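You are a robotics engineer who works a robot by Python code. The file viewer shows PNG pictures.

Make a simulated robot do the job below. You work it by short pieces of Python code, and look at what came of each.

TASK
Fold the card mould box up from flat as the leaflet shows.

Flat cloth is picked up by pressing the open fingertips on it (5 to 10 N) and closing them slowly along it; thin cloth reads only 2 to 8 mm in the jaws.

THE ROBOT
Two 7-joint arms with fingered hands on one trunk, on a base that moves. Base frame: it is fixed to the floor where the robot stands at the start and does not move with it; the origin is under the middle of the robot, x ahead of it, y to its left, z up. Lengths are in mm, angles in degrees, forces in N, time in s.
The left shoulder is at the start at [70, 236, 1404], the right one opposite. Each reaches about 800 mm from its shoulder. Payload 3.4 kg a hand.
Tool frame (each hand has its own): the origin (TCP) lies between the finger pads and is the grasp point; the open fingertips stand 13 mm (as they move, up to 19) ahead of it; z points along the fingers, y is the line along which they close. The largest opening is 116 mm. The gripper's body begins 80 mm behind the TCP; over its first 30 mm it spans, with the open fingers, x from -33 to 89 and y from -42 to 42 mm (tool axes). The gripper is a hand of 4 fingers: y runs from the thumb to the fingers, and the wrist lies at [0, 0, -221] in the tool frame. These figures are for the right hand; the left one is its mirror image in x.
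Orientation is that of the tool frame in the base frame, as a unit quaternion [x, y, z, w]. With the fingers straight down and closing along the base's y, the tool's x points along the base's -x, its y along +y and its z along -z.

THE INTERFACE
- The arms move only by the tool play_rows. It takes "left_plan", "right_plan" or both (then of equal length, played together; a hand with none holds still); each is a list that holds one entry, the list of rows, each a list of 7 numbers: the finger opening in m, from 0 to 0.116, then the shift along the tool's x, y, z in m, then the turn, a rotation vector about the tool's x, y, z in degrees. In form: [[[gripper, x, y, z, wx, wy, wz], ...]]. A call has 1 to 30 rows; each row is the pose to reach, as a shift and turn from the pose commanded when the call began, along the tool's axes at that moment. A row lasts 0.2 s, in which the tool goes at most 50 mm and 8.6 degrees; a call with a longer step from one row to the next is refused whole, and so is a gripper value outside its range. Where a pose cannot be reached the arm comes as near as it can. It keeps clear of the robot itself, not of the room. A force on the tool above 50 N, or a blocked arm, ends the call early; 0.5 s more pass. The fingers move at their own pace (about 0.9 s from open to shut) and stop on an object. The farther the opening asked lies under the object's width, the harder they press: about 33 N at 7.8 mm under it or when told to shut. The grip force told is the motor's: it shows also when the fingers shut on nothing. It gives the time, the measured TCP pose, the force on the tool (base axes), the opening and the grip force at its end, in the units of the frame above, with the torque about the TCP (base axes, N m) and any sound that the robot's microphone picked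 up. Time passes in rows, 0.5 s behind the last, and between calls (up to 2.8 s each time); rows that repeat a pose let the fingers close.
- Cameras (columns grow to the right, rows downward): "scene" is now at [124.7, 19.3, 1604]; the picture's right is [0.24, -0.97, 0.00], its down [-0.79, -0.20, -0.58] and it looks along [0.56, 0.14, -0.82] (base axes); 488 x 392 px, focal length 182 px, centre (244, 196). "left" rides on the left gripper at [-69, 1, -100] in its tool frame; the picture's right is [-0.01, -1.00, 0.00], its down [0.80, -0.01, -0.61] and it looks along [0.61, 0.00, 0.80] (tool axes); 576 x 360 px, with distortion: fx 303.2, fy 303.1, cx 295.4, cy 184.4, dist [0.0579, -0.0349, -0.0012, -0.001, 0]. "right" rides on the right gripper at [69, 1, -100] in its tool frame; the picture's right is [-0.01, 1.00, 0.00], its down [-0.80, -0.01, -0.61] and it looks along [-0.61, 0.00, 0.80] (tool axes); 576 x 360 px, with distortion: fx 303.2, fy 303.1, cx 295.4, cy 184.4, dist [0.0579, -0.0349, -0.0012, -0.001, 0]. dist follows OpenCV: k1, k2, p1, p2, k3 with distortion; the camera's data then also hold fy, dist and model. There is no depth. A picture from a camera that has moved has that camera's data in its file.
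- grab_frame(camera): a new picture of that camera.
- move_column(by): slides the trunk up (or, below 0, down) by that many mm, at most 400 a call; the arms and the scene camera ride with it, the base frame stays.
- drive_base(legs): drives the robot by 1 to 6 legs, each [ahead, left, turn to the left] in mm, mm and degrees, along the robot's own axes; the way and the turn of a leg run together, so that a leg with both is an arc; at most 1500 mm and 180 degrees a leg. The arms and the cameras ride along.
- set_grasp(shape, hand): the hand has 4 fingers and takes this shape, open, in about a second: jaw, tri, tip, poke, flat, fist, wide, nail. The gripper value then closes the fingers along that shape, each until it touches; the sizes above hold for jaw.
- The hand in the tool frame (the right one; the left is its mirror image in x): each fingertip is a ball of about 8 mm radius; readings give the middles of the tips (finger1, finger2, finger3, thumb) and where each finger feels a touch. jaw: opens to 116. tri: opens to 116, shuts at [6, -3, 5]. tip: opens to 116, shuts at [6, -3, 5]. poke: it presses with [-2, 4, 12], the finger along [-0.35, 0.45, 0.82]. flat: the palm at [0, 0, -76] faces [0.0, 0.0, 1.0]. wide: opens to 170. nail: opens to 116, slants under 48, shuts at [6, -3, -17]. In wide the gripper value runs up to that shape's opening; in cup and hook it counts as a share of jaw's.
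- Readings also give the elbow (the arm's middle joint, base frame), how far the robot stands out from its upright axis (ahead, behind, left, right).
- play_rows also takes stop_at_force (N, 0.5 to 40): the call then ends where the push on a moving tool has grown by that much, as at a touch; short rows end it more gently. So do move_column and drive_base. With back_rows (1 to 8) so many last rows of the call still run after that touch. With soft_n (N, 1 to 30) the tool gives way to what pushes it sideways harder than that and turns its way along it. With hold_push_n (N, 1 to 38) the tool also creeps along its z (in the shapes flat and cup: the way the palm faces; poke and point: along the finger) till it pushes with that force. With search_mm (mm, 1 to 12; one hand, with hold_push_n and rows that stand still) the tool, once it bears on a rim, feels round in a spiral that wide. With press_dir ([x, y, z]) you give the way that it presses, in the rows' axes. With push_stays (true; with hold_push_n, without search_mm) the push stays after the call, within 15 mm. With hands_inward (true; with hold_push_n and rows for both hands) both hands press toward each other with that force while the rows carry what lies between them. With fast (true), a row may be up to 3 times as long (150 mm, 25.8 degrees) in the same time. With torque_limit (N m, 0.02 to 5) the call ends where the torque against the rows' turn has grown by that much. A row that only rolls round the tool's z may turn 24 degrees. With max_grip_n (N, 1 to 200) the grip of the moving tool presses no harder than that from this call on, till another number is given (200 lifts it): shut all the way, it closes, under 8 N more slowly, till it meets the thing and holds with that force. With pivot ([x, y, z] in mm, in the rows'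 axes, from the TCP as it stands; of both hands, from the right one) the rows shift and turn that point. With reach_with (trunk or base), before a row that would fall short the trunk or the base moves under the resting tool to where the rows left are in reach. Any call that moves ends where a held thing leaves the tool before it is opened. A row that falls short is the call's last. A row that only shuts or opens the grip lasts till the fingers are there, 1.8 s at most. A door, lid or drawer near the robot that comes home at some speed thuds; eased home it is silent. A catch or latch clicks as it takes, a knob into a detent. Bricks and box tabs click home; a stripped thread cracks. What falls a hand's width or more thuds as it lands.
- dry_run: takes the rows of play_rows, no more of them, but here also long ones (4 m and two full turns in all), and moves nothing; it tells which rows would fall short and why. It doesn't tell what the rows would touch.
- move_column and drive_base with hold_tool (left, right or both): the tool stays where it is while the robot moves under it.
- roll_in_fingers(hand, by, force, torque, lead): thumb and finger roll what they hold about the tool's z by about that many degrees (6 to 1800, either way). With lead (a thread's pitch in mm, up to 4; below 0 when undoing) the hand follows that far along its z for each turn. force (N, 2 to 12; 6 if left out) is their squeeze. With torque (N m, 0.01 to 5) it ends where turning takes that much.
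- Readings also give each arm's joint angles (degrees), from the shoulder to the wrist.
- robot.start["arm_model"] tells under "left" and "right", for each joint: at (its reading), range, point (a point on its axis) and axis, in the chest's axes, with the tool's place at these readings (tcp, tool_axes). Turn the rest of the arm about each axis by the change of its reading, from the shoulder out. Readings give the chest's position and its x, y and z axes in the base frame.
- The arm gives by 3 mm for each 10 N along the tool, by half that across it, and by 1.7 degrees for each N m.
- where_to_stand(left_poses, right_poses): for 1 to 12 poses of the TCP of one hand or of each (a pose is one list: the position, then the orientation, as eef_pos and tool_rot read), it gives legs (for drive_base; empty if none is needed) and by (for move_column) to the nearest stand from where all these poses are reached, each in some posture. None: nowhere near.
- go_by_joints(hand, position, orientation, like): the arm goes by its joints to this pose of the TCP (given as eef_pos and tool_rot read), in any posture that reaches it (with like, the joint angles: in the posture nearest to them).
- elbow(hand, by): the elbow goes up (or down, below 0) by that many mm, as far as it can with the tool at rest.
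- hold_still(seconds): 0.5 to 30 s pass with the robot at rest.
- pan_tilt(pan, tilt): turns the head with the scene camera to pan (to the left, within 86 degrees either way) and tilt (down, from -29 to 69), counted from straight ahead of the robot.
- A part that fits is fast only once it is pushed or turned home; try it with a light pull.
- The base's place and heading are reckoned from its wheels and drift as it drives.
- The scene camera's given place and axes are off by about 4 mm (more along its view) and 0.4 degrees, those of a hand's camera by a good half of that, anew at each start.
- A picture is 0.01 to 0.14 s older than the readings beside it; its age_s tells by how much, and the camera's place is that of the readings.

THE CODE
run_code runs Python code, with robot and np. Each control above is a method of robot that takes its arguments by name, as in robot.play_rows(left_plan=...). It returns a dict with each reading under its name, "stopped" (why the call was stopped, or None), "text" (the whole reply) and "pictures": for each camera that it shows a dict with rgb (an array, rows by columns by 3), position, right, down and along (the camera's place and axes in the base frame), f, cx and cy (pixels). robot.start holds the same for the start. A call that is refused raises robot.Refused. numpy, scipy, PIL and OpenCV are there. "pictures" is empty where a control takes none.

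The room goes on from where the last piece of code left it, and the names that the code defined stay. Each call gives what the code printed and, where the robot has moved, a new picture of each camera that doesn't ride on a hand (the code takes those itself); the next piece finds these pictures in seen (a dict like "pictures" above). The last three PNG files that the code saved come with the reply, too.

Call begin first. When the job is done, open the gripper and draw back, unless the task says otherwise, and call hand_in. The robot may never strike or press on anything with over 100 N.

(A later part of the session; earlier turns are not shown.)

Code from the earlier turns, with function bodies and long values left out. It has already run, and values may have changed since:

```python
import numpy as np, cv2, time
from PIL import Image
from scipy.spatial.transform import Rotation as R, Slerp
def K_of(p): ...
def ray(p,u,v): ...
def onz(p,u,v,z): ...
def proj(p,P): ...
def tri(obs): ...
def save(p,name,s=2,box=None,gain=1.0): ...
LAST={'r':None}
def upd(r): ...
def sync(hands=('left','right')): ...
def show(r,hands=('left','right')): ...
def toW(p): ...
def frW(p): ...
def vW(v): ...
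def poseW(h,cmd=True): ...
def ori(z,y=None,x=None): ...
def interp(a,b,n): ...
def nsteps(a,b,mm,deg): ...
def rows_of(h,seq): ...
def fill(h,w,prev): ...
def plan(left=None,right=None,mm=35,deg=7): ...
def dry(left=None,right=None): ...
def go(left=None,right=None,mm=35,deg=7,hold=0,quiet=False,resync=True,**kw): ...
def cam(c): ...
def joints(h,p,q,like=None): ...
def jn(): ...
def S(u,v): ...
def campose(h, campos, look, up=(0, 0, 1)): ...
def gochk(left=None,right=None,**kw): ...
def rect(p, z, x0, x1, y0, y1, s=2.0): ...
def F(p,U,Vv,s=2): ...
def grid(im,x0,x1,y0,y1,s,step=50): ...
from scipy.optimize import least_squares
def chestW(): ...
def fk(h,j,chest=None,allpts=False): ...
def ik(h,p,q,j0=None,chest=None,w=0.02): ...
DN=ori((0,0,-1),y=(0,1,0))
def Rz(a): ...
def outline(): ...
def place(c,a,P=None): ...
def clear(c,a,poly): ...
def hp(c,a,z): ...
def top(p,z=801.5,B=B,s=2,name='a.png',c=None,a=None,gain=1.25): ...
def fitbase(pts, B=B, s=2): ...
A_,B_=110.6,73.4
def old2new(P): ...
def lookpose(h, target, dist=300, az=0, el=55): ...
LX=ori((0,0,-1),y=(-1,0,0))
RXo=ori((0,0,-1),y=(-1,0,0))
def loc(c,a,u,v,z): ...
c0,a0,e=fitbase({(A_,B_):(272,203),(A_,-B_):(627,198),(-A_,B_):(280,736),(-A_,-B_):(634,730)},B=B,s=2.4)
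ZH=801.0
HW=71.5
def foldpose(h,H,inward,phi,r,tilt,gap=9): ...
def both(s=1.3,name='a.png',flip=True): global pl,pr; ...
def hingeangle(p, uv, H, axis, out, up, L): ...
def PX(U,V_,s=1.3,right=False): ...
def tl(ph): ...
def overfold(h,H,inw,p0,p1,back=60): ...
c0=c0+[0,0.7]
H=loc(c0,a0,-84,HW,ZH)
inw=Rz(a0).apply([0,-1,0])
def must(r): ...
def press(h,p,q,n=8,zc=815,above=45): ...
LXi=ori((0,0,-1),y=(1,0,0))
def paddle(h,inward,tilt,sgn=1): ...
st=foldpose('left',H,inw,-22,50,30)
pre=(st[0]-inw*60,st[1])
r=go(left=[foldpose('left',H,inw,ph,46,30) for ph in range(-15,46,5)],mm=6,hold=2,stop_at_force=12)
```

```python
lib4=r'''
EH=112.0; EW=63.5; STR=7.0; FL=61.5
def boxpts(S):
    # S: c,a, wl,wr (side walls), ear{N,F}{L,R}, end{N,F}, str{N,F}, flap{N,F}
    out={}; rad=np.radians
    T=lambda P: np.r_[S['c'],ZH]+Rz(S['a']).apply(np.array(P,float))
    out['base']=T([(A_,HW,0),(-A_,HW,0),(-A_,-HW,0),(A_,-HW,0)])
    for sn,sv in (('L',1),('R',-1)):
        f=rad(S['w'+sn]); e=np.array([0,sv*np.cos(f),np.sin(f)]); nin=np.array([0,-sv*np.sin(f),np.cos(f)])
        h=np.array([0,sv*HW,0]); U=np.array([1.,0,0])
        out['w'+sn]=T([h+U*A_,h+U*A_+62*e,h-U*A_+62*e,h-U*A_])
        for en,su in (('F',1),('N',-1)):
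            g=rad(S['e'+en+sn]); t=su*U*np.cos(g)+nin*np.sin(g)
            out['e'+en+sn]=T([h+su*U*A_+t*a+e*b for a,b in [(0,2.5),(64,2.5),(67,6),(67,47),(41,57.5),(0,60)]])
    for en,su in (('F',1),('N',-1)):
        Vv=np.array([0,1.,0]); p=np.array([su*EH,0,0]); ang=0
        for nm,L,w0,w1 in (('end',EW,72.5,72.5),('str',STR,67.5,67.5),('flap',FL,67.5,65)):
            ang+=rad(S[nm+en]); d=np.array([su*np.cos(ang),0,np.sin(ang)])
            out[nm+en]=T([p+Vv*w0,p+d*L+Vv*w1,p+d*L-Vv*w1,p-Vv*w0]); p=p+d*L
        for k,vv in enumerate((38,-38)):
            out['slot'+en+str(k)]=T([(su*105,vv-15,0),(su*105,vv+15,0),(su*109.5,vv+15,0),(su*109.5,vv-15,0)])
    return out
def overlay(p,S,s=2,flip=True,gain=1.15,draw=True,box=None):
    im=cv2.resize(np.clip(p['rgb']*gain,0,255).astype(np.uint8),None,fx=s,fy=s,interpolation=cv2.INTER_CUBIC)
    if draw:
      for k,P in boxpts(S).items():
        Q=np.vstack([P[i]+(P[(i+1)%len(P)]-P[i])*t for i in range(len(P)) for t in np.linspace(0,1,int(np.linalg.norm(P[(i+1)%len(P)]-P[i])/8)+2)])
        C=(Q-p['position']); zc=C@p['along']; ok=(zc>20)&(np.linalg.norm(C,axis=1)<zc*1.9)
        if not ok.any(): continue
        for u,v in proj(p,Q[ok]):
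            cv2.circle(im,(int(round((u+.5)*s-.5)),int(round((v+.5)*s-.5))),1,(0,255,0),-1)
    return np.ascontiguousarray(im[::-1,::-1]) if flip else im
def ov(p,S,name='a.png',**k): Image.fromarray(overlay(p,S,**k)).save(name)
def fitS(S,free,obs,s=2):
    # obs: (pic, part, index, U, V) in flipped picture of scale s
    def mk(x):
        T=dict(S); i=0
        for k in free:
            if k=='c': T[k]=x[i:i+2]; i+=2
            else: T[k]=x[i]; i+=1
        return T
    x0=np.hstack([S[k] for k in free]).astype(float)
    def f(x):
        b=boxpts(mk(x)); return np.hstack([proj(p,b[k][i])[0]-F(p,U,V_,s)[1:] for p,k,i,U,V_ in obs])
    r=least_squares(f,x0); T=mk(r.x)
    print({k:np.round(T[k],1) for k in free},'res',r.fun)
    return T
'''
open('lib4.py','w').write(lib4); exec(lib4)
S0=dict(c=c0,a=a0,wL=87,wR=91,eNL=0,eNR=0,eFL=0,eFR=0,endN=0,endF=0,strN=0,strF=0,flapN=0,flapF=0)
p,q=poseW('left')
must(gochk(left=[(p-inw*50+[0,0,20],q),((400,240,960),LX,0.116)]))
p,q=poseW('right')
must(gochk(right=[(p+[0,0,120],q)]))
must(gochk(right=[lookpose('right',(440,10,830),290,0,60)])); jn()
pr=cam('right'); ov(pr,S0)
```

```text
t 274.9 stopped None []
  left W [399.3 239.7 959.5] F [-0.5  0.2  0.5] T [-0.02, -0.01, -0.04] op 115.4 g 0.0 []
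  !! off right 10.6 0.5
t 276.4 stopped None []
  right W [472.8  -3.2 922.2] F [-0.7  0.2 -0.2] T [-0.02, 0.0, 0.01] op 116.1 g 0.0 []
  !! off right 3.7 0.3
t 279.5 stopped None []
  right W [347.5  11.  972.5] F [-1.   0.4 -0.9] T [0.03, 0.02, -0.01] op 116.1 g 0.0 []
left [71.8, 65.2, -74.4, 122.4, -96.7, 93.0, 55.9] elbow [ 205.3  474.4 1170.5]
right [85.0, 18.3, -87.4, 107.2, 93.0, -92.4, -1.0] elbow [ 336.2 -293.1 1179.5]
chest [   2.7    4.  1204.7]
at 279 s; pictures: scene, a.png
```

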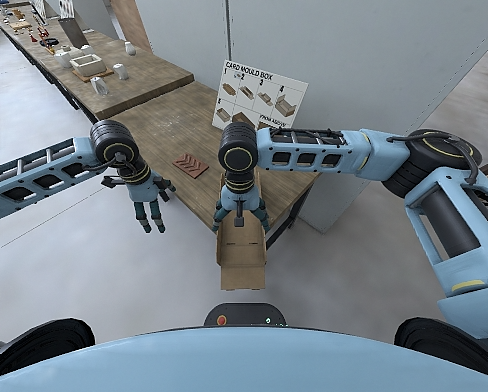

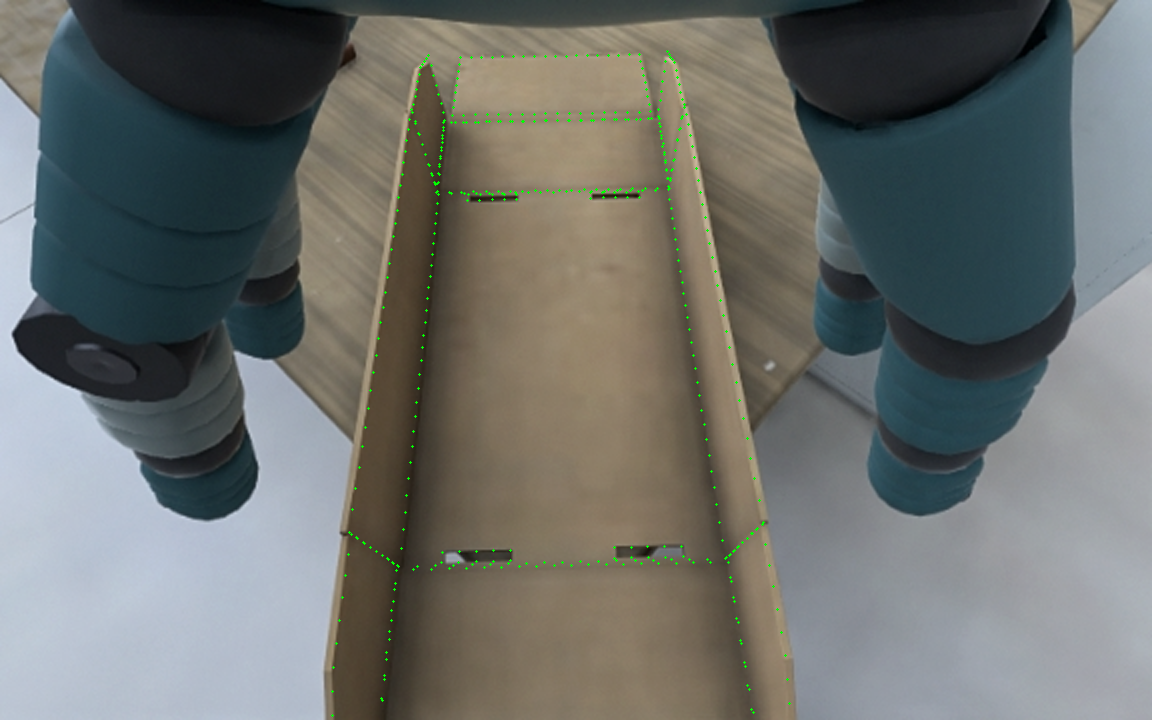

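```python
S=fitS(S0,['c','a','wL','wR'],[(pr,'wL',2,344,534),(pr,'wR',2,765,521),(pr,'slotN0',1,446,552),(pr,'slotN1',0,682,545),(pr,'slotF0',2,469,197),(pr,'slotF1',3,640,193)])
c0,a0=S['c'],S['a']
must(gochk(right=[((440,-20,950),DN,0.045)]))
must(gochk(right=[((455,-5,930),Rz(a0)*RXo)]))
r=press('right',loc(c0,a0,0,-17,0),Rz(a0)*RXo,n=25)
must(gochk(left=[((430,230,950),DN,0.116)])); jn()
def post(P,q,tip):
    # hand pose that puts fingertip 'tip' (tool coords) at P
    return (np.array(P)-q.apply(tip),q)
def wallpt(H,inward,phi,r,gap=9):
    d=np.array([inward[0],inward[1],0.]); e=np.array([0,0,1.]); f=np.radians(phi)
    return np.array(H)+r*(-d*np.cos(f)+e*np.sin(f))+gap*(-d*np.sin(f)-e*np.cos(f))
H=loc(c0,a0,-30,HW,ZH); inw=Rz(a0).apply([0,-1,0]); qd=Rz(a0)*DN
w=post(wallpt(H,inw,65,48),qd,(0,-66,5))
must(gochk(left=[(w[0]+[0,0,50],qd)])); must(gochk(left=[w],mm=15,stop_at_force=4))
r=go(left=[post(wallpt(H,inw,ph,48),qd,(0,-66,5)) for ph in list(range(70,126,5))+[127]],mm=6,hold=3,stop_at_force=12)
c1=cam('left')
r=go(left=[post(wallpt(H,inw,ph,48),qd,(0,-66,5)) for ph in range(120,64,-8)],mm=8,hold=3)
c2=cam('left')
S1=dict(S,wL=131); S2=dict(S,wL=90)
Image.fromarray(np.hstack([overlay(c1,S1,s=1.4),overlay(c2,S2,s=1.4)])).save('a.png')
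```

```text
{'c': array([455.4,  10.9]), 'a': np.float64(1.0), 'wL': np.float64(84.4), 'wR': np.float64(91.5)} res [ 0.   0.2 -0.  -0.5  0.6 -0.1 -1.  -0.4  0.2  1.1  0.4  0.9]
  !! off right 2.9 0.5
t 280.6 stopped None []
  right W [439.7 -22.7 949. ] F [ 0.4 -0.6 -0.6] T [-0.06, -0.01, 0.02] op 54.5 g 12.9 []
  !! off right 2.9 0.4
t 284.1 stopped None []
  right W [456.8  -2.9 931. ] F [ 0.5 -0.  -0.1] T [0.0, -0.01, 0.03] op 45.3 g 0.0 []
  >> ["stopped in row 7 (right hand): the force on the tool changed by as much as was asked; the commanded pose now lies on the row's line, as far along as the tool got"]
t 291.2 stopped None []
  right W [455.8  -6.3 815.6] F [-1.  -2.2 27.3] T [-0.06, 0.24, -0.13] op 44.1 g 0.0 [('right_touch', [[17.9, 33.8, 13.1], [-19.5, 34.8, 12.9], [-19.5, -32.9, 13.9], [16.6, -33.1, 14.1]])]
t 294.4 stopped None []
  left W [429.  228.8 948.2] F [0.2 0.7 0.1] T [-0.01, 0.02, 0.01] op 115.4 g 0.1 []
left [74.2, 59.3, -77.5, 114.5, -97.5, 92.2, -36.0] elbow [ 230.1  457.6 1161. ]
right [75.2, 13.3, -100.7, 80.7, 77.6, -74.0, -111.0] elbow [ 333.5 -271.5 1127. ]
chest [  -1.     2.  1201.5]
t 295.5 stopped None []
  left W [420.7 176.3 897.4] F [ 0.4 -0.1  0.3] T [0.0, -0.01, 0.01] op 115.4 g 0.1 []
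  !! off left 2.9 0.5
t 298.1 stopped None []
  left W [425.  174.7 845.9] F [-0.1  0.5  0.3] T [0.01, -0.01, 0.0] op 115.4 g 0.1 []
t 301.9 stopped None []
  left W [423.  128.4 849.4] F [0.3 3.8 1.7] T [-0.04, -0.02, 0.01] op 115.8 g 0.0 [('left_touch', [None, None, [21.1, -73.3, 10.3], [-15.3, -73.9, 9.8]])]
t 304.2 stopped None []
  left W [420.4 170.5 848.7] F [0.  1.1 0.7] T [0.01, 0.01, 0.0] op 115.8 g 0.1 []
at 304 s; pictures: scene, a.png
```

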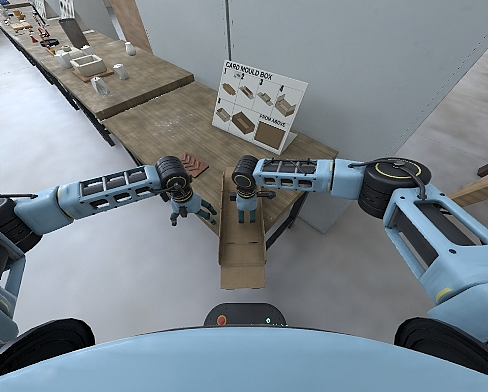

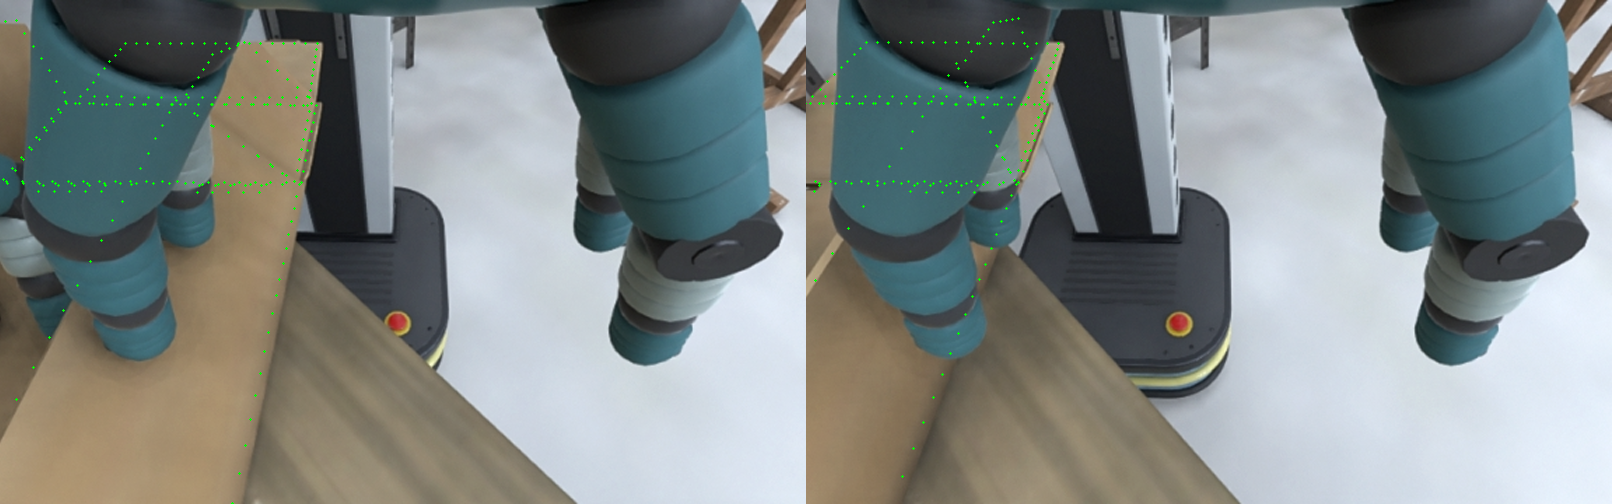

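```python
print(hingeangle(c1,F(c1,22,399,1.4)[1:],H,None,-inw,(0,0,1),62), hingeangle(c2,F(c2,822-806,268,1.4)[1:],H,None,-inw,(0,0,1),62))
ps=cam('scene')
Image.fromarray(np.hstack([overlay(c2,S2,s=3,draw=False)[300:900,0:500],overlay(ps,S2,s=8,flip=False)[1600:2200,1650:2250]])).save('a.png')
```

```text
[125.9, 152.3] [90.2, 175.6]
at 304 s; pictures: a.png
```

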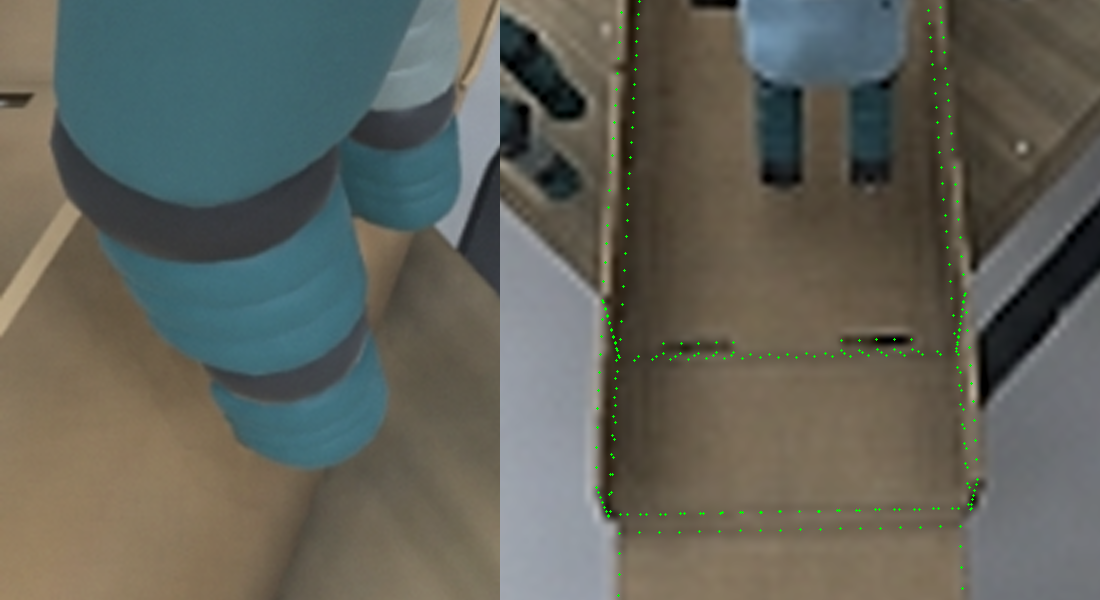

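```python
S=dict(S,wL=89.5,wR=91)
def earpt(su,sv,g,t=45,gap=9.5,s=38):
    g=np.radians(g)
    return loc(c0,a0,su*(A_+t*np.cos(g)+gap*np.sin(g)),sv*(HW-t*np.sin(g)+gap*np.cos(g)),ZH+s)
def earfold(h,su,sv,q,tip,g0,g1,back=55,approach=True):
    if approach:
        w=post(earpt(su,sv,g0),q,tip)
        must(gochk(**{h:[(w[0]+[0,0,45],q)]},quiet=True)); r=must(gochk(**{h:[w]},mm=15,stop_at_force=4,quiet=True)); assert not r['stopped']
    gs=list(np.arange(g0+7,g1,7))+[g1]
    r=must(gochk(**{h:[post(earpt(su,sv,g),q,tip) for g in gs]},mm=8,hold=3,stop_at_force=8))
    c1=cam(h); s1=cam('scene')
    gs=list(np.arange(g1,back,-10))+[back]
    r=go(**{h:[post(earpt(su,sv,g),q,tip) for g in gs]},mm=10,hold=3)
    c2=cam(h); s2=cam('scene')
    return c1,c2,s1,s2
def sc(p,S,box=(195,150,295,300),s=6,draw=True):
    return overlay(p,S,s=s,flip=False,draw=draw)[box[1]*s:box[3]*s,box[0]*s:box[2]*s]
c1,c2,s1,s2=earfold('left',-1,1,qd,(-19,-66,5),-15,118)
Image.fromarray(np.hstack([sc(s1,dict(S,eNL=122)),sc(s2,dict(S,eNL=83))])).save('a.png')
Image.fromarray(np.hstack([overlay(c1,dict(S,eNL=122),s=1.4),overlay(c2,dict(S,eNL=83),s=1.4)])).save('b.png')
```

```text
!! off left 3.4 0.3
t 313.6 stopped None []
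  left W [339.2 104.7 844.3] F [-1.   0.8  0.6] T [0.01, -0.03, -0.03] op 114.9 g 0.1 [('left_touch', [None, None, None, [-25.4, -57.0, -14.1]])]
  !! off left 3.5 0.5
t 316.2 stopped None []
  left W [288.5 112.2 846.2] F [-0.3 -1.2  0.1] T [0.0, 0.0, 0.02] op 115.9 g 0.0 []
at 316 s; pictures: scene, a.png, b.png
```

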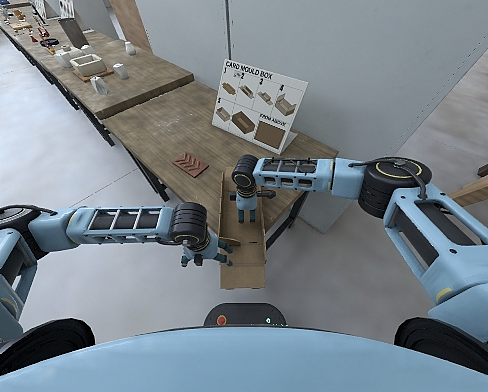

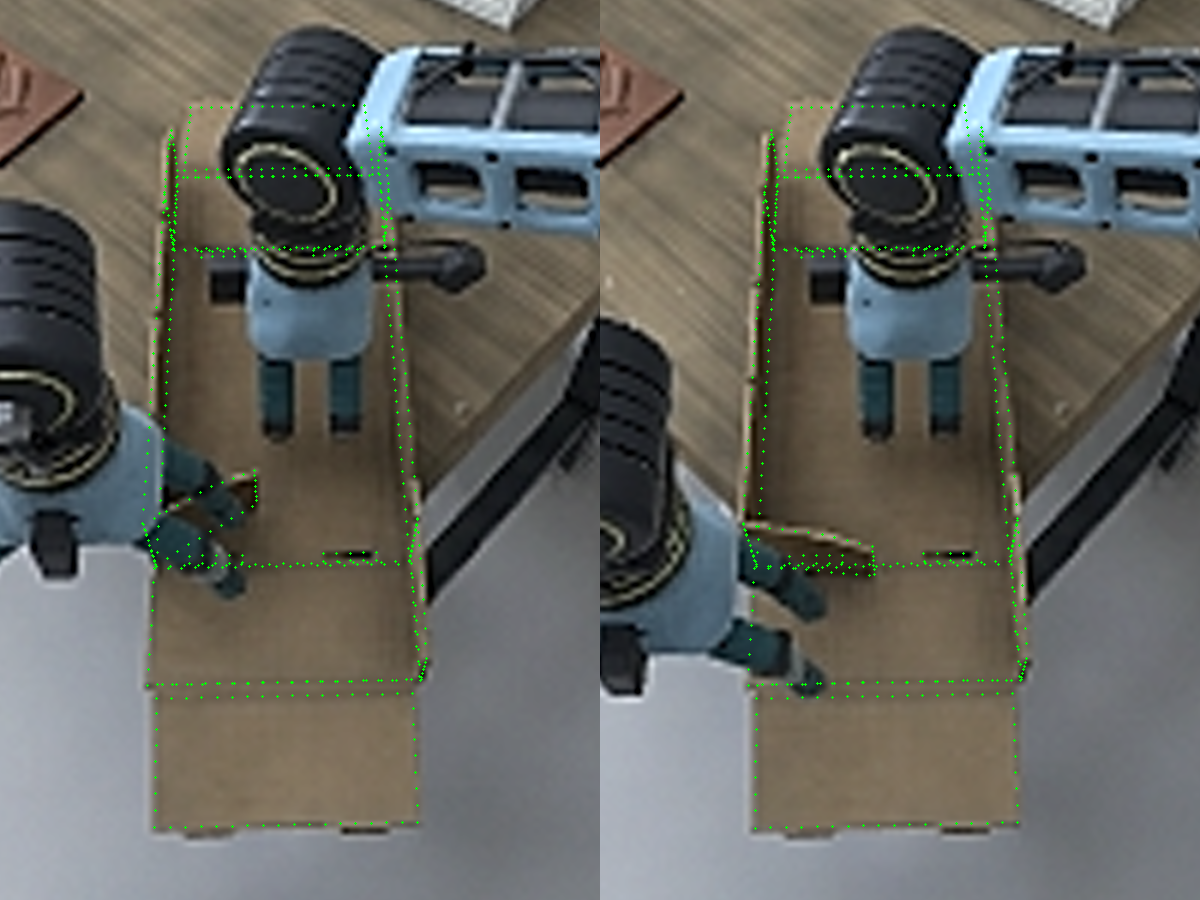

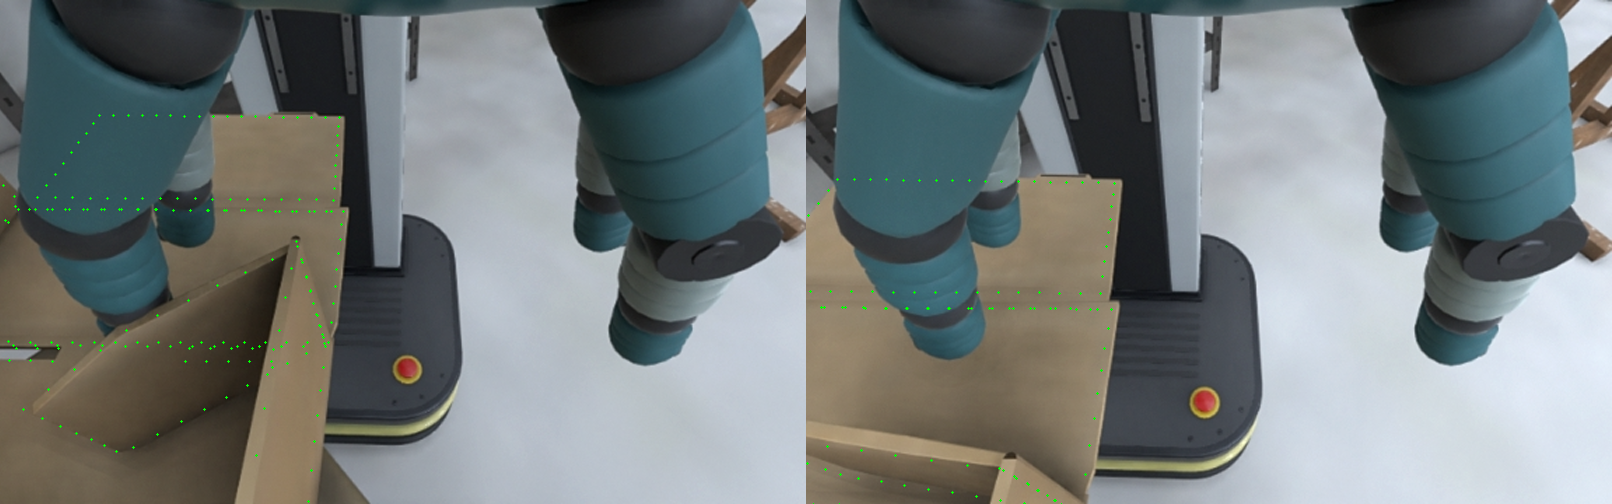

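```python
c1,c2,s1,s2=earfold('left',-1,1,qd,(-19,-66,5),55,125,back=70,approach=False)
S['eNL']=88
im1=overlay(c2,S,s=1.4); 
p,q=poseW('left')
must(gochk(left=[(p+[-5,0,60],q),(p+[0,90,70],q)]))
qf=Rz(a0)*R.from_euler('y',-15,degrees=True)*DN
print(qf.as_matrix().round(2))
for g in (-15,30,90,125):
    w=post(earpt(1,1,g),qf,(19,-66,5)); print(g,w[0],ik('left',*w))
w=post(earpt(1,1,-15),qf,(19,-66,5))
must(gochk(left=[(w[0]+[0,20,70],qf)]))
Image.fromarray(im1).save('b.png')
```

```text
t 320.6 stopped None []
  left W [343.1 104.6 842.9] F [-0.8 -1.3  0.3] T [-0.04, -0.04, -0.06] op 115.9 g 0.0 [('left_touch', [None, None, None, [-25.0, -54.0, -16.8]])]
t 322.9 stopped None []
  left W [300.5 108.1 843.3] F [ 0.1 -0.5 -0.6] T [-0.0, 0.01, -0.01] op 115.9 g 0.1 []
t 324.6 stopped None []
  left W [300.4 197.9 912.5] F [0.2 0.1 0.4] T [0.03, -0.02, 0.01] op 115.9 g 0.1 []
[[-1.  -0.   0.3]
 [-0.   1.   0. ]
 [-0.3  0.  -1. ]]
-15 [621.3 172.2 848.7] (array([  70.9,   26.3,  -83.5,   63.9, -114.4,   69.3,  -48.5]), np.float64(0.030337949166045874))
30 [624.6 137.1 848.7] (array([  71.5,   20.4,  -84.2,   59.8, -115. ,   69.7,  -46.6]), np.float64(0.03448157408630866))
90 [590.9 105.8 848.7] (array([  70.6,   22. ,  -85.3,   70.6, -118. ,   72.3,  -37.2]), np.float64(0.024218694897982833))
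125 [563.3 108.  848.7] (array([  69.5,   26.6,  -85.5,   80.3, -119.9,   74. ,  -32.2]), np.float64(0.017693752666820606))
  !! off left 5.0 0.4
t 327.3 stopped None []
  left W [619.7 188.3 916.1] F [ 0.3 -0.1  0.5] T [-0.02, -0.01, -0.02] op 115.9 g 0.1 []
at 327 s; pictures: scene, b.png
```

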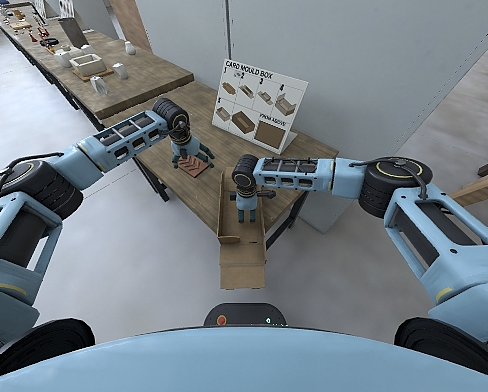

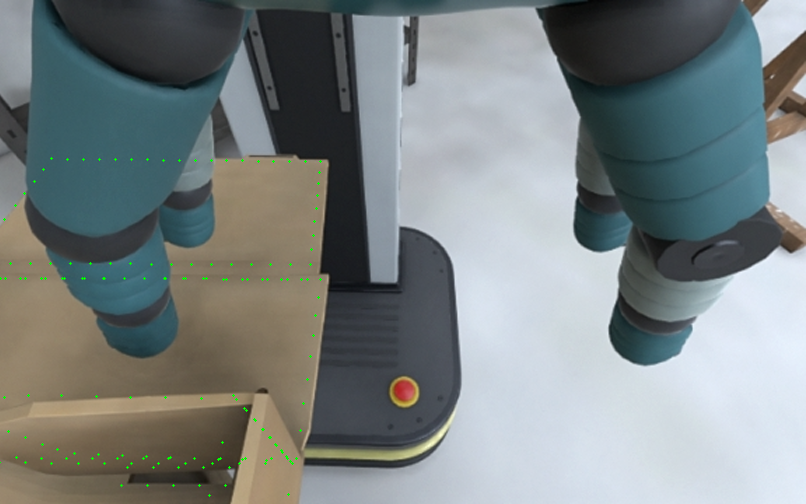

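```python
S['eNL']=90
c1,c2,s1,s2=earfold('left',1,1,qf,(19,-66,5),-15,118,back=65)
S['eFL']=87
Image.fromarray(np.hstack([overlay(c1,dict(S,eFL=127),s=1.4),overlay(c2,S,s=1.4)])).save('b.png')
```

```text
!! off left 2.7 0.3
t 335.7 stopped None []
  left W [569.1 105.7 850.6] F [ 0.4 -0.7  0.6] T [-0.06, 0.01, 0.07] op 115.9 g 0.0 [('left_touch', [None, None, [25.2, -56.3, -14.9], None])]
t 338.0 stopped None []
  left W [608.8 115.  848. ] F [-0.5 -0.8 -0.2] T [0.0, -0.03, 0.01] op 115.9 g 0.1 []
at 338 s; pictures: scene, b.png
```

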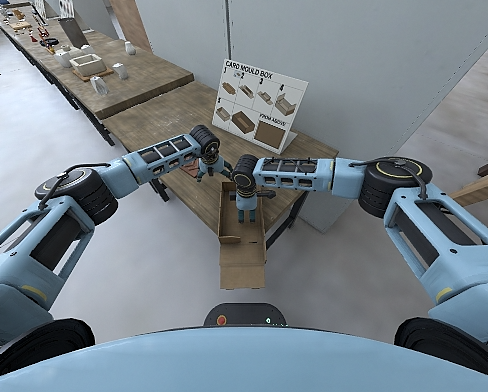

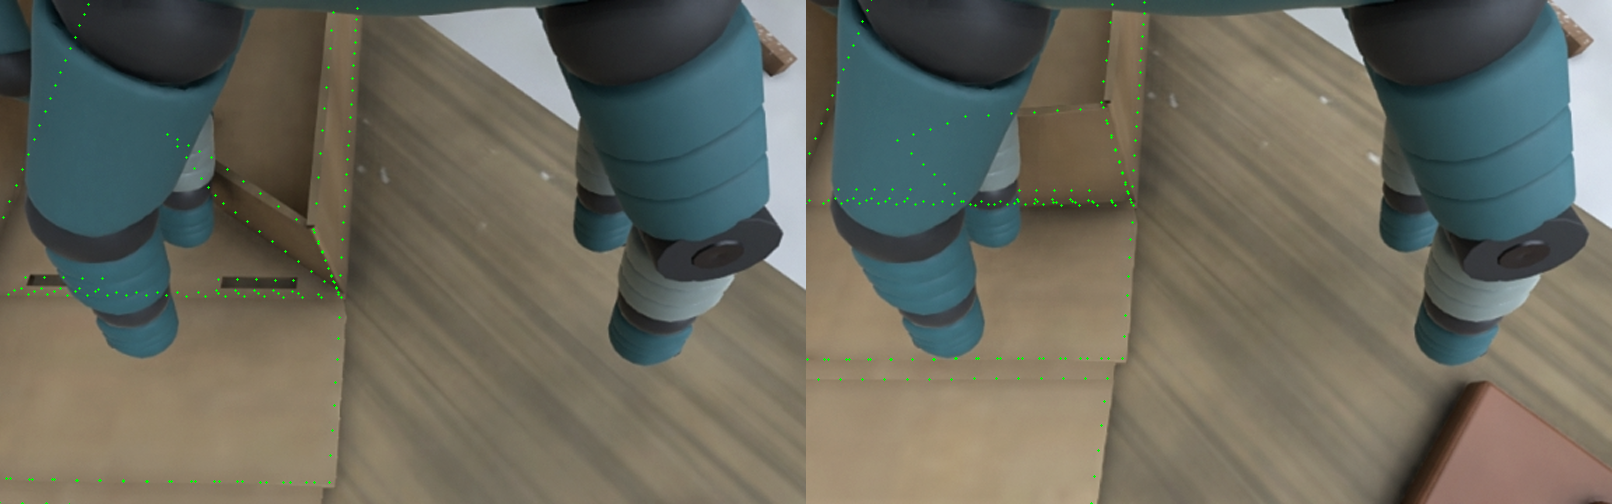

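```python
p,q=poseW('left')
must(gochk(left=[(p+[5,0,60],q),((560,230,950),DN)]))
p,q=poseW('right')
must(gochk(right=[(p+[0,0,130],q)]))
must(gochk(right=[((400,-200,950),DN,0.116)]))
must(gochk(left=[((450,100,950),LX,0.045)]))
must(gochk(left=[((455,28,930),Rz(a0)*LX)]))
r=press('left',loc(c0,a0,0,17,0),Rz(a0)*LX,n=20); jn()
c1,c2,s1,s2=earfold('right',-1,-1,qd,(-19,66,5),-15,122,back=65)
S['eNR']=88
Image.fromarray(np.hstack([overlay(c1,dict(S,eNR=127),s=1.4),overlay(c2,S,s=1.4)])).save('b.png')
```

```text
t 339.8 stopped None []
  left W [561.7 230.3 950.1] F [ 0.8  0.2 -0.7] T [-0.01, 0.02, -0.01] op 115.9 g 0.0 []
  !! off right 9.1 0.1
t 341.3 stopped None []
  right W [458.7  -6.5 937. ] F [0.3 0.9 0.2] T [-0.02, -0.02, 0.0] op 44.4 g 0.0 []
  !! off right 3.4 0.6
t 344.6 stopped None []
  right W [ 396.7 -199.8  949.5] F [0.1 0.  0.2] T [0.01, 0.0, 0.01] op 115.1 g 0.0 []
  !! off left 3.2 0.7
t 348.4 stopped None []
  left W [448.4  99.1 947.3] F [-0.6 -0.   0. ] T [0.01, -0.02, 0.01] op 45.0 g 0.1 []
  !! off left 3.2 0.1
t 349.5 stopped None []
  left W [454.6  29.7 932.7] F [ 0.9 -1.1  0.3] T [-0.02, -0.03, 0.01] op 45.0 g 0.1 []
  >> ["stopped in row 6 (left hand): the force on the tool changed by as much as was asked; the commanded pose now lies on the row's line, as far along as the tool got"]
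t 356.3 stopped None []
  left W [455.6  27.8 816.2] F [-1.   1.4 21.7] T [0.18, 0.05, -0.1] op 44.5 g 0.0 [('left_touch', [[-18.6, 33.2, 13.9], [19.1, 34.1, 13.4], [17.7, -33.2, 13.9], [-16.9, -32.7, 14.2]])]
left [62.8, 17.9, -83.6, 84.6, -115.6, 85.3, 67.3] elbow [ 311.6  296.1 1073.4]
right [87.1, 60.2, -91.3, 122.9, 86.6, -87.1, -27.5] elbow [ 231.2 -457.2 1187.1]
chest [   0.1    0.  1195. ]
  !! off right 3.2 0.6
t 366.2 stopped None []
  right W [345.3 -85.8 846.3] F [-2.   0.7  1.6] T [0.05, -0.07, 0.06] op 115.7 g 0.1 [('right_touch', [None, [-24.1, 56.3, -13.6], None, None])]
  !! off right 3.7 0.2
t 368.7 stopped None []
  right W [301.2 -94.1 847.1] F [-0.2  1.5  0.4] T [0.03, 0.0, 0.01] op 115.7 g 0.1 []
at 369 s; pictures: scene, b.png
```

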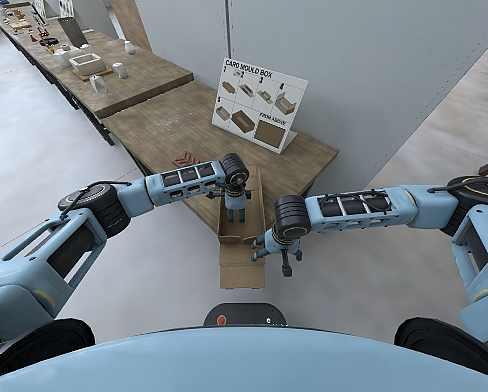

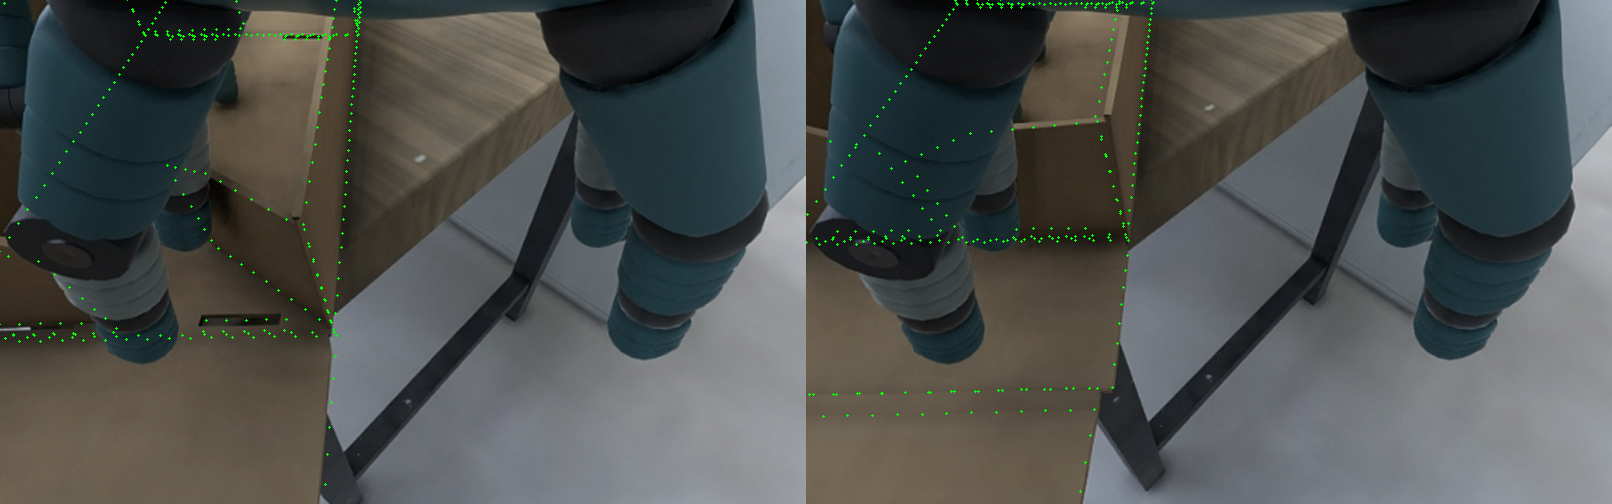

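```python
p,q=poseW('right')
must(gochk(right=[(p+[-5,0,60],q),(p+[0,-90,70],q)]))
w=post(earpt(1,-1,-15),qf,(19,66,5))
must(gochk(right=[(w[0]+[0,-20,70],qf)]))
c1,c2,s1,s2=earfold('right',1,-1,qf,(19,66,5),-15,119,back=65)
S['eFR']=88
Image.fromarray(np.hstack([overlay(c1,dict(S,eFR=127),s=1.4),overlay(c2,S,s=1.4)])).save('b.png')
p,q=poseW('right')
must(gochk(right=[(p+[5,0,60],q),((500,-220,960),DN)]))
p,q=poseW('left')
must(gochk(left=[(p+[0,0,130],q)]))
must(gochk(left=[((450,130,975),LX,0.116)]))
pl=cam('left'); ov(pl,S)
```

```text
!! off right 3.3 0.3
t 370.3 stopped None []
  right W [ 303.3 -183.   914.8] F [ 0.1  0.2 -0.3] T [0.01, 0.0, 0.01] op 115.7 g 0.0 []
  !! off right 3.5 0.4
t 373.1 stopped None []
  right W [ 623.6 -165.6  918.1] F [ 0.4 -0.  -0.4] T [-0.02, -0.01, 0.01] op 115.7 g 0.1 []
t 381.9 stopped None []
  right W [571.8 -81.2 849.9] F [1.5 0.6 1.1] T [0.07, 0.06, -0.09] op 115.0 g 0.0 [('right_touch', [[25.3, 56.0, -15.9], None, None, None])]
t 385.4 stopped None []
  right W [612.  -86.7 851. ] F [-0.9  0.3  0.7] T [-0.01, -0.01, -0.01] op 115.4 g 0.1 []
t 387.6 stopped None []
  right W [ 500.  -218.   959.9] F [-0.3  0.1  0.2] T [0.02, 0.01, 0.0] op 115.4 g 0.0 []
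  !! off left 5.5 0.2
t 388.9 stopped None []
  left W [454.3  28.3 940.9] F [ 0.2  0.7 -0.7] T [0.01, 0.02, 0.01] op 44.6 g 0.1 []
t 390.4 stopped None []
  left W [451.3 130.2 974. ] F [-0.  -0.5  0.6] T [0.01, -0.01, -0.03] op 114.3 g 0.1 []
at 390 s; pictures: scene, b.png, a.png
```

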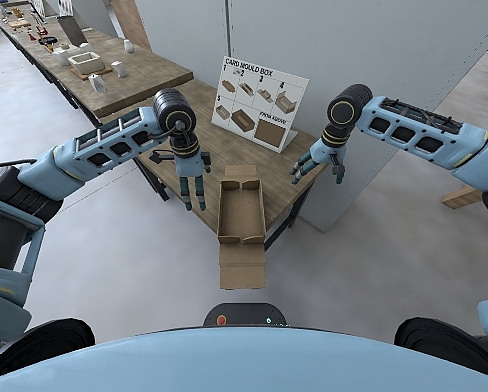

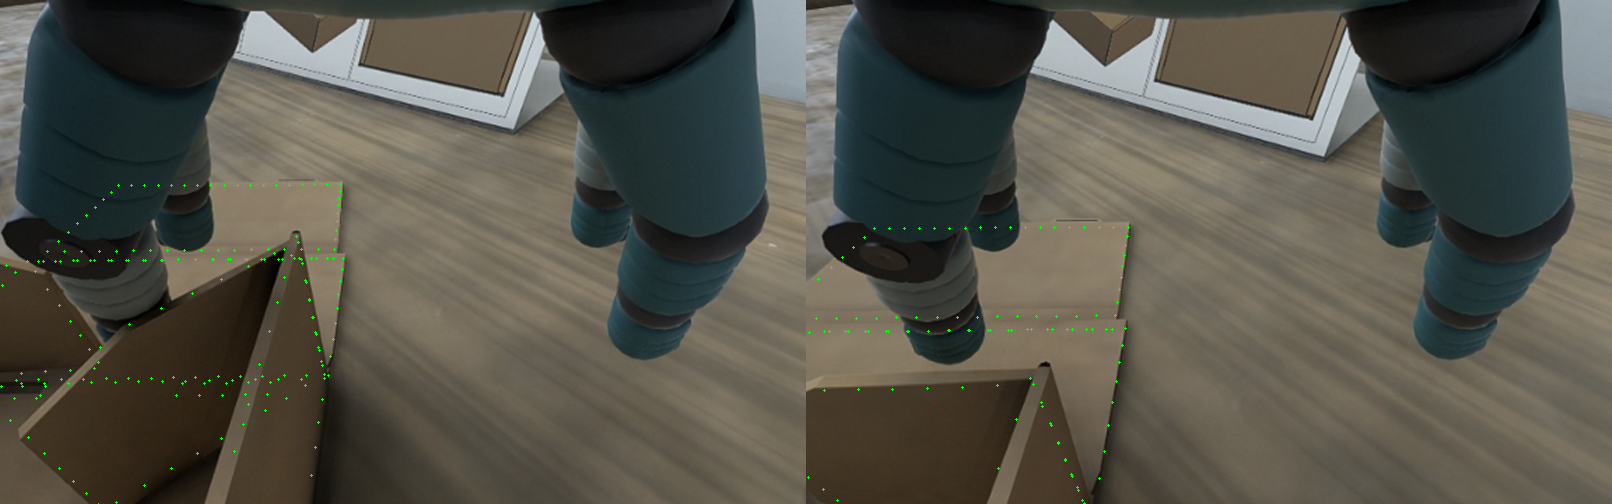

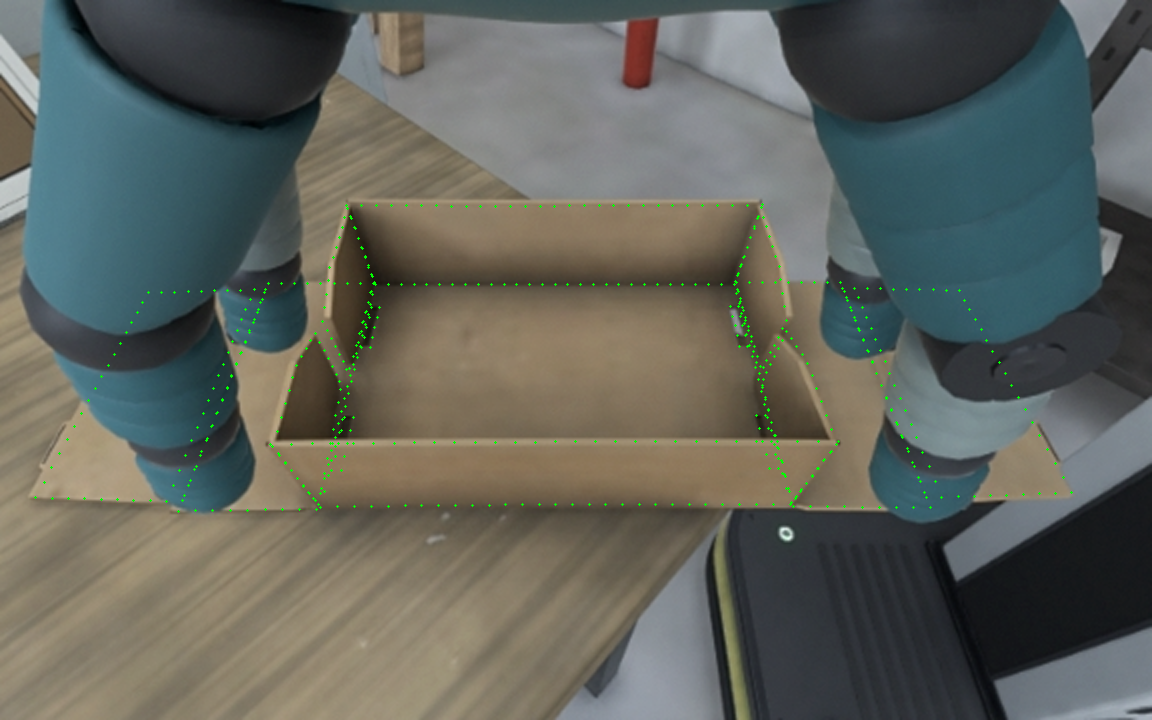

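```python
S.update(eNL=92,eFR=92)
must(gochk(left=[((430,290,975),LX)]))
g=loc(c0,a0,0,-HW,845)
must(gochk(right=[(g+[0,0,90],qd,0.04)]))
must(gochk(right=[(g+[0,0,40],qd)]))
r=must(gochk(right=[(g,qd)],mm=10,stop_at_force=3))
pr=cam('right'); ov(pr,S)
```

```text
t 391.9 stopped None []
  left W [430.1 290.9 972.6] F [-0.3 -0.4 -0.1] T [0.0, 0.0, 0.0] op 114.4 g 0.0 []
  !! off right 3.6 0.4
t 394.2 stopped None []
  right W [455.8 -64.  935.7] F [-0.3  0.1 -0.8] T [-0.0, 0.01, 0.01] op 38.9 g 0.1 []
  !! off right 3.5 0.5
t 395.2 stopped None []
  right W [459.  -58.7 883.2] F [-0.1 -0.1  0.2] T [-0.03, -0.01, -0.02] op 39.1 g 0.1 []
t 397.2 stopped None []
  right W [455. -61. 844.] F [-0.1 -0.6  0. ] T [-0.03, -0.0, 0.02] op 39.1 g 0.0 []
at 397 s; pictures: scene, a.png
```

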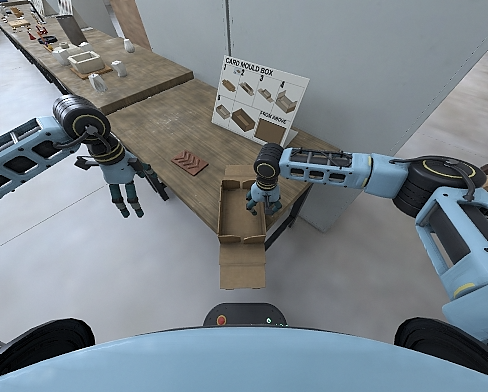

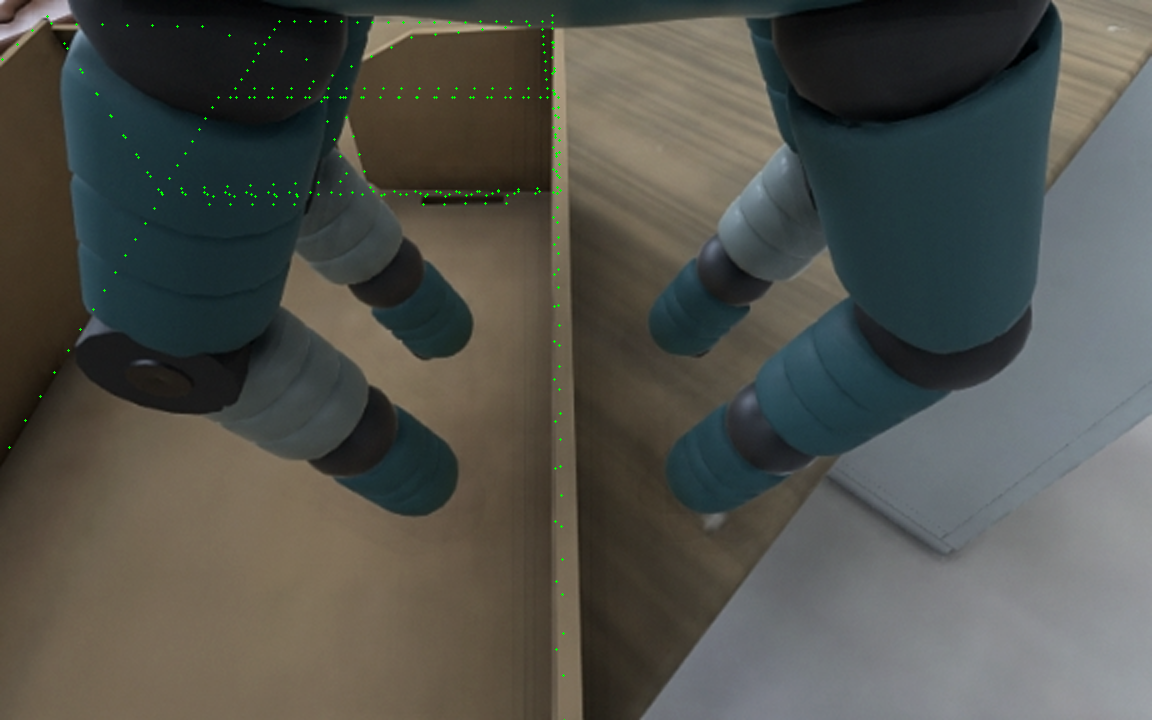

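```python
r=go(right=[(None,None,0.0)],hold=6,max_grip_n=8)
p,q=poseW('right')
rel=(Rz(-a0).apply(p-np.r_[c0,0]), Rz(-a0)*q)
def boxhand(c,a,dz=0): return (np.r_[c,dz]+Rz(a).apply(rel[0]),Rz(a)*rel[1])
cT,aT=np.array([460,14.]),-90
way=[boxhand(c0,a0,2)]+[boxhand(c0+(cT-c0)*t,a0+(aT-a0)*t,2) for t in np.linspace(0,1,13)[1:]]
print(dry(right=way))
r=go(right=way[:7],mm=8,deg=4,stop_at_force=8)
```

```text
t 399.9 stopped None []
  right W [455. -61. 844.] F [ 0.6 -0.5  0.3] T [0.0, -0.01, -0.01] op 0.0 g 8.6 [('right_touch', [[19.5, 1.7, 4.9], [-18.5, 1.8, 3.6], [-18.1, -0.7, 4.7], [19.3, -0.9, 4.0]])]
every row is in reach
right fingertips at the last pose, as now bent (base frame): [[684.0, 441.0, 843.0], [654.0, 419.0, 843.0], [645.0, 430.0, 843.0], [676.0, 452.0, 843.0]]
t 403.1 stopped None []
  right W [406.3 -36.1 847.5] F [ 0.7  0.9 -0.1] T [-0.04, 0.01, 0.01] op 0.0 g 7.9 [('right_touch', [[18.9, 1.9, 5.2], [-18.4, 1.9, 4.0], [-19.5, -0.7, 3.7], [19.0, -0.6, 3.9]])]
at 403 s; pictures: scene
```

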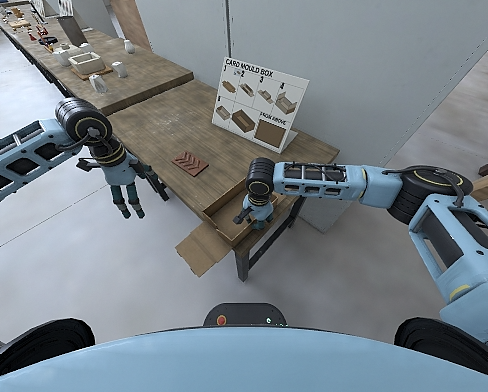

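```python
r=go(right=way[7:]+[boxhand(cT,aT,0)],mm=8,deg=4,stop_at_force=8)
r=go(right=[(None,None,0.04)],hold=3,max_grip_n=200)
p,q=poseW('right')
must(gochk(right=[(p+[0,0,80],q)]))
must(gochk(right=[lookpose('right',(460,14,830),300,0,62)+(0.116,)])); jn()
S.update(c=cT,a=aT)
pr=cam('right'); ov(pr,S)
```

```text
t 406.1 stopped None []
  right W [387.4  13.5 843.9] F [-0.3 -0.4 -0.1] T [0.03, 0.02, 0.02] op 0.0 g 9.0 [('right_touch', [[18.9, 2.2, 3.4], [-18.6, 2.0, 4.9], [-18.8, -1.7, 4.5], [19.2, -1.0, 3.3]])]
t 407.9 stopped None []
  right W [387.6  13.5 843.9] F [-0.2  0.4  0.2] T [0.01, -0.02, 0.01] op 39.3 g 0.0 []
t 408.9 stopped None []
  right W [388.6  13.1 923.3] F [ 0.7 -0.2 -0.4] T [0.0, 0.0, -0.03] op 39.4 g 0.1 []
t 412.0 stopped None []
  right W [370.4  14.3 985.2] F [0.2 1.  0. ] T [-0.01, 0.03, 0.01] op 115.8 g 0.1 []
left [68.4, 67.8, -64.5, 114.7, -95.3, 98.2, 44.8] elbow [ 191.9  482.3 1154.8]
right [79.9, 15.4, -77.5, 99.7, 91.6, -101.9, -5.5] elbow [ 336.8 -283.1 1147.8]
chest [   2.4    2.2 1192. ]
at 412 s; pictures: scene, a.png
```

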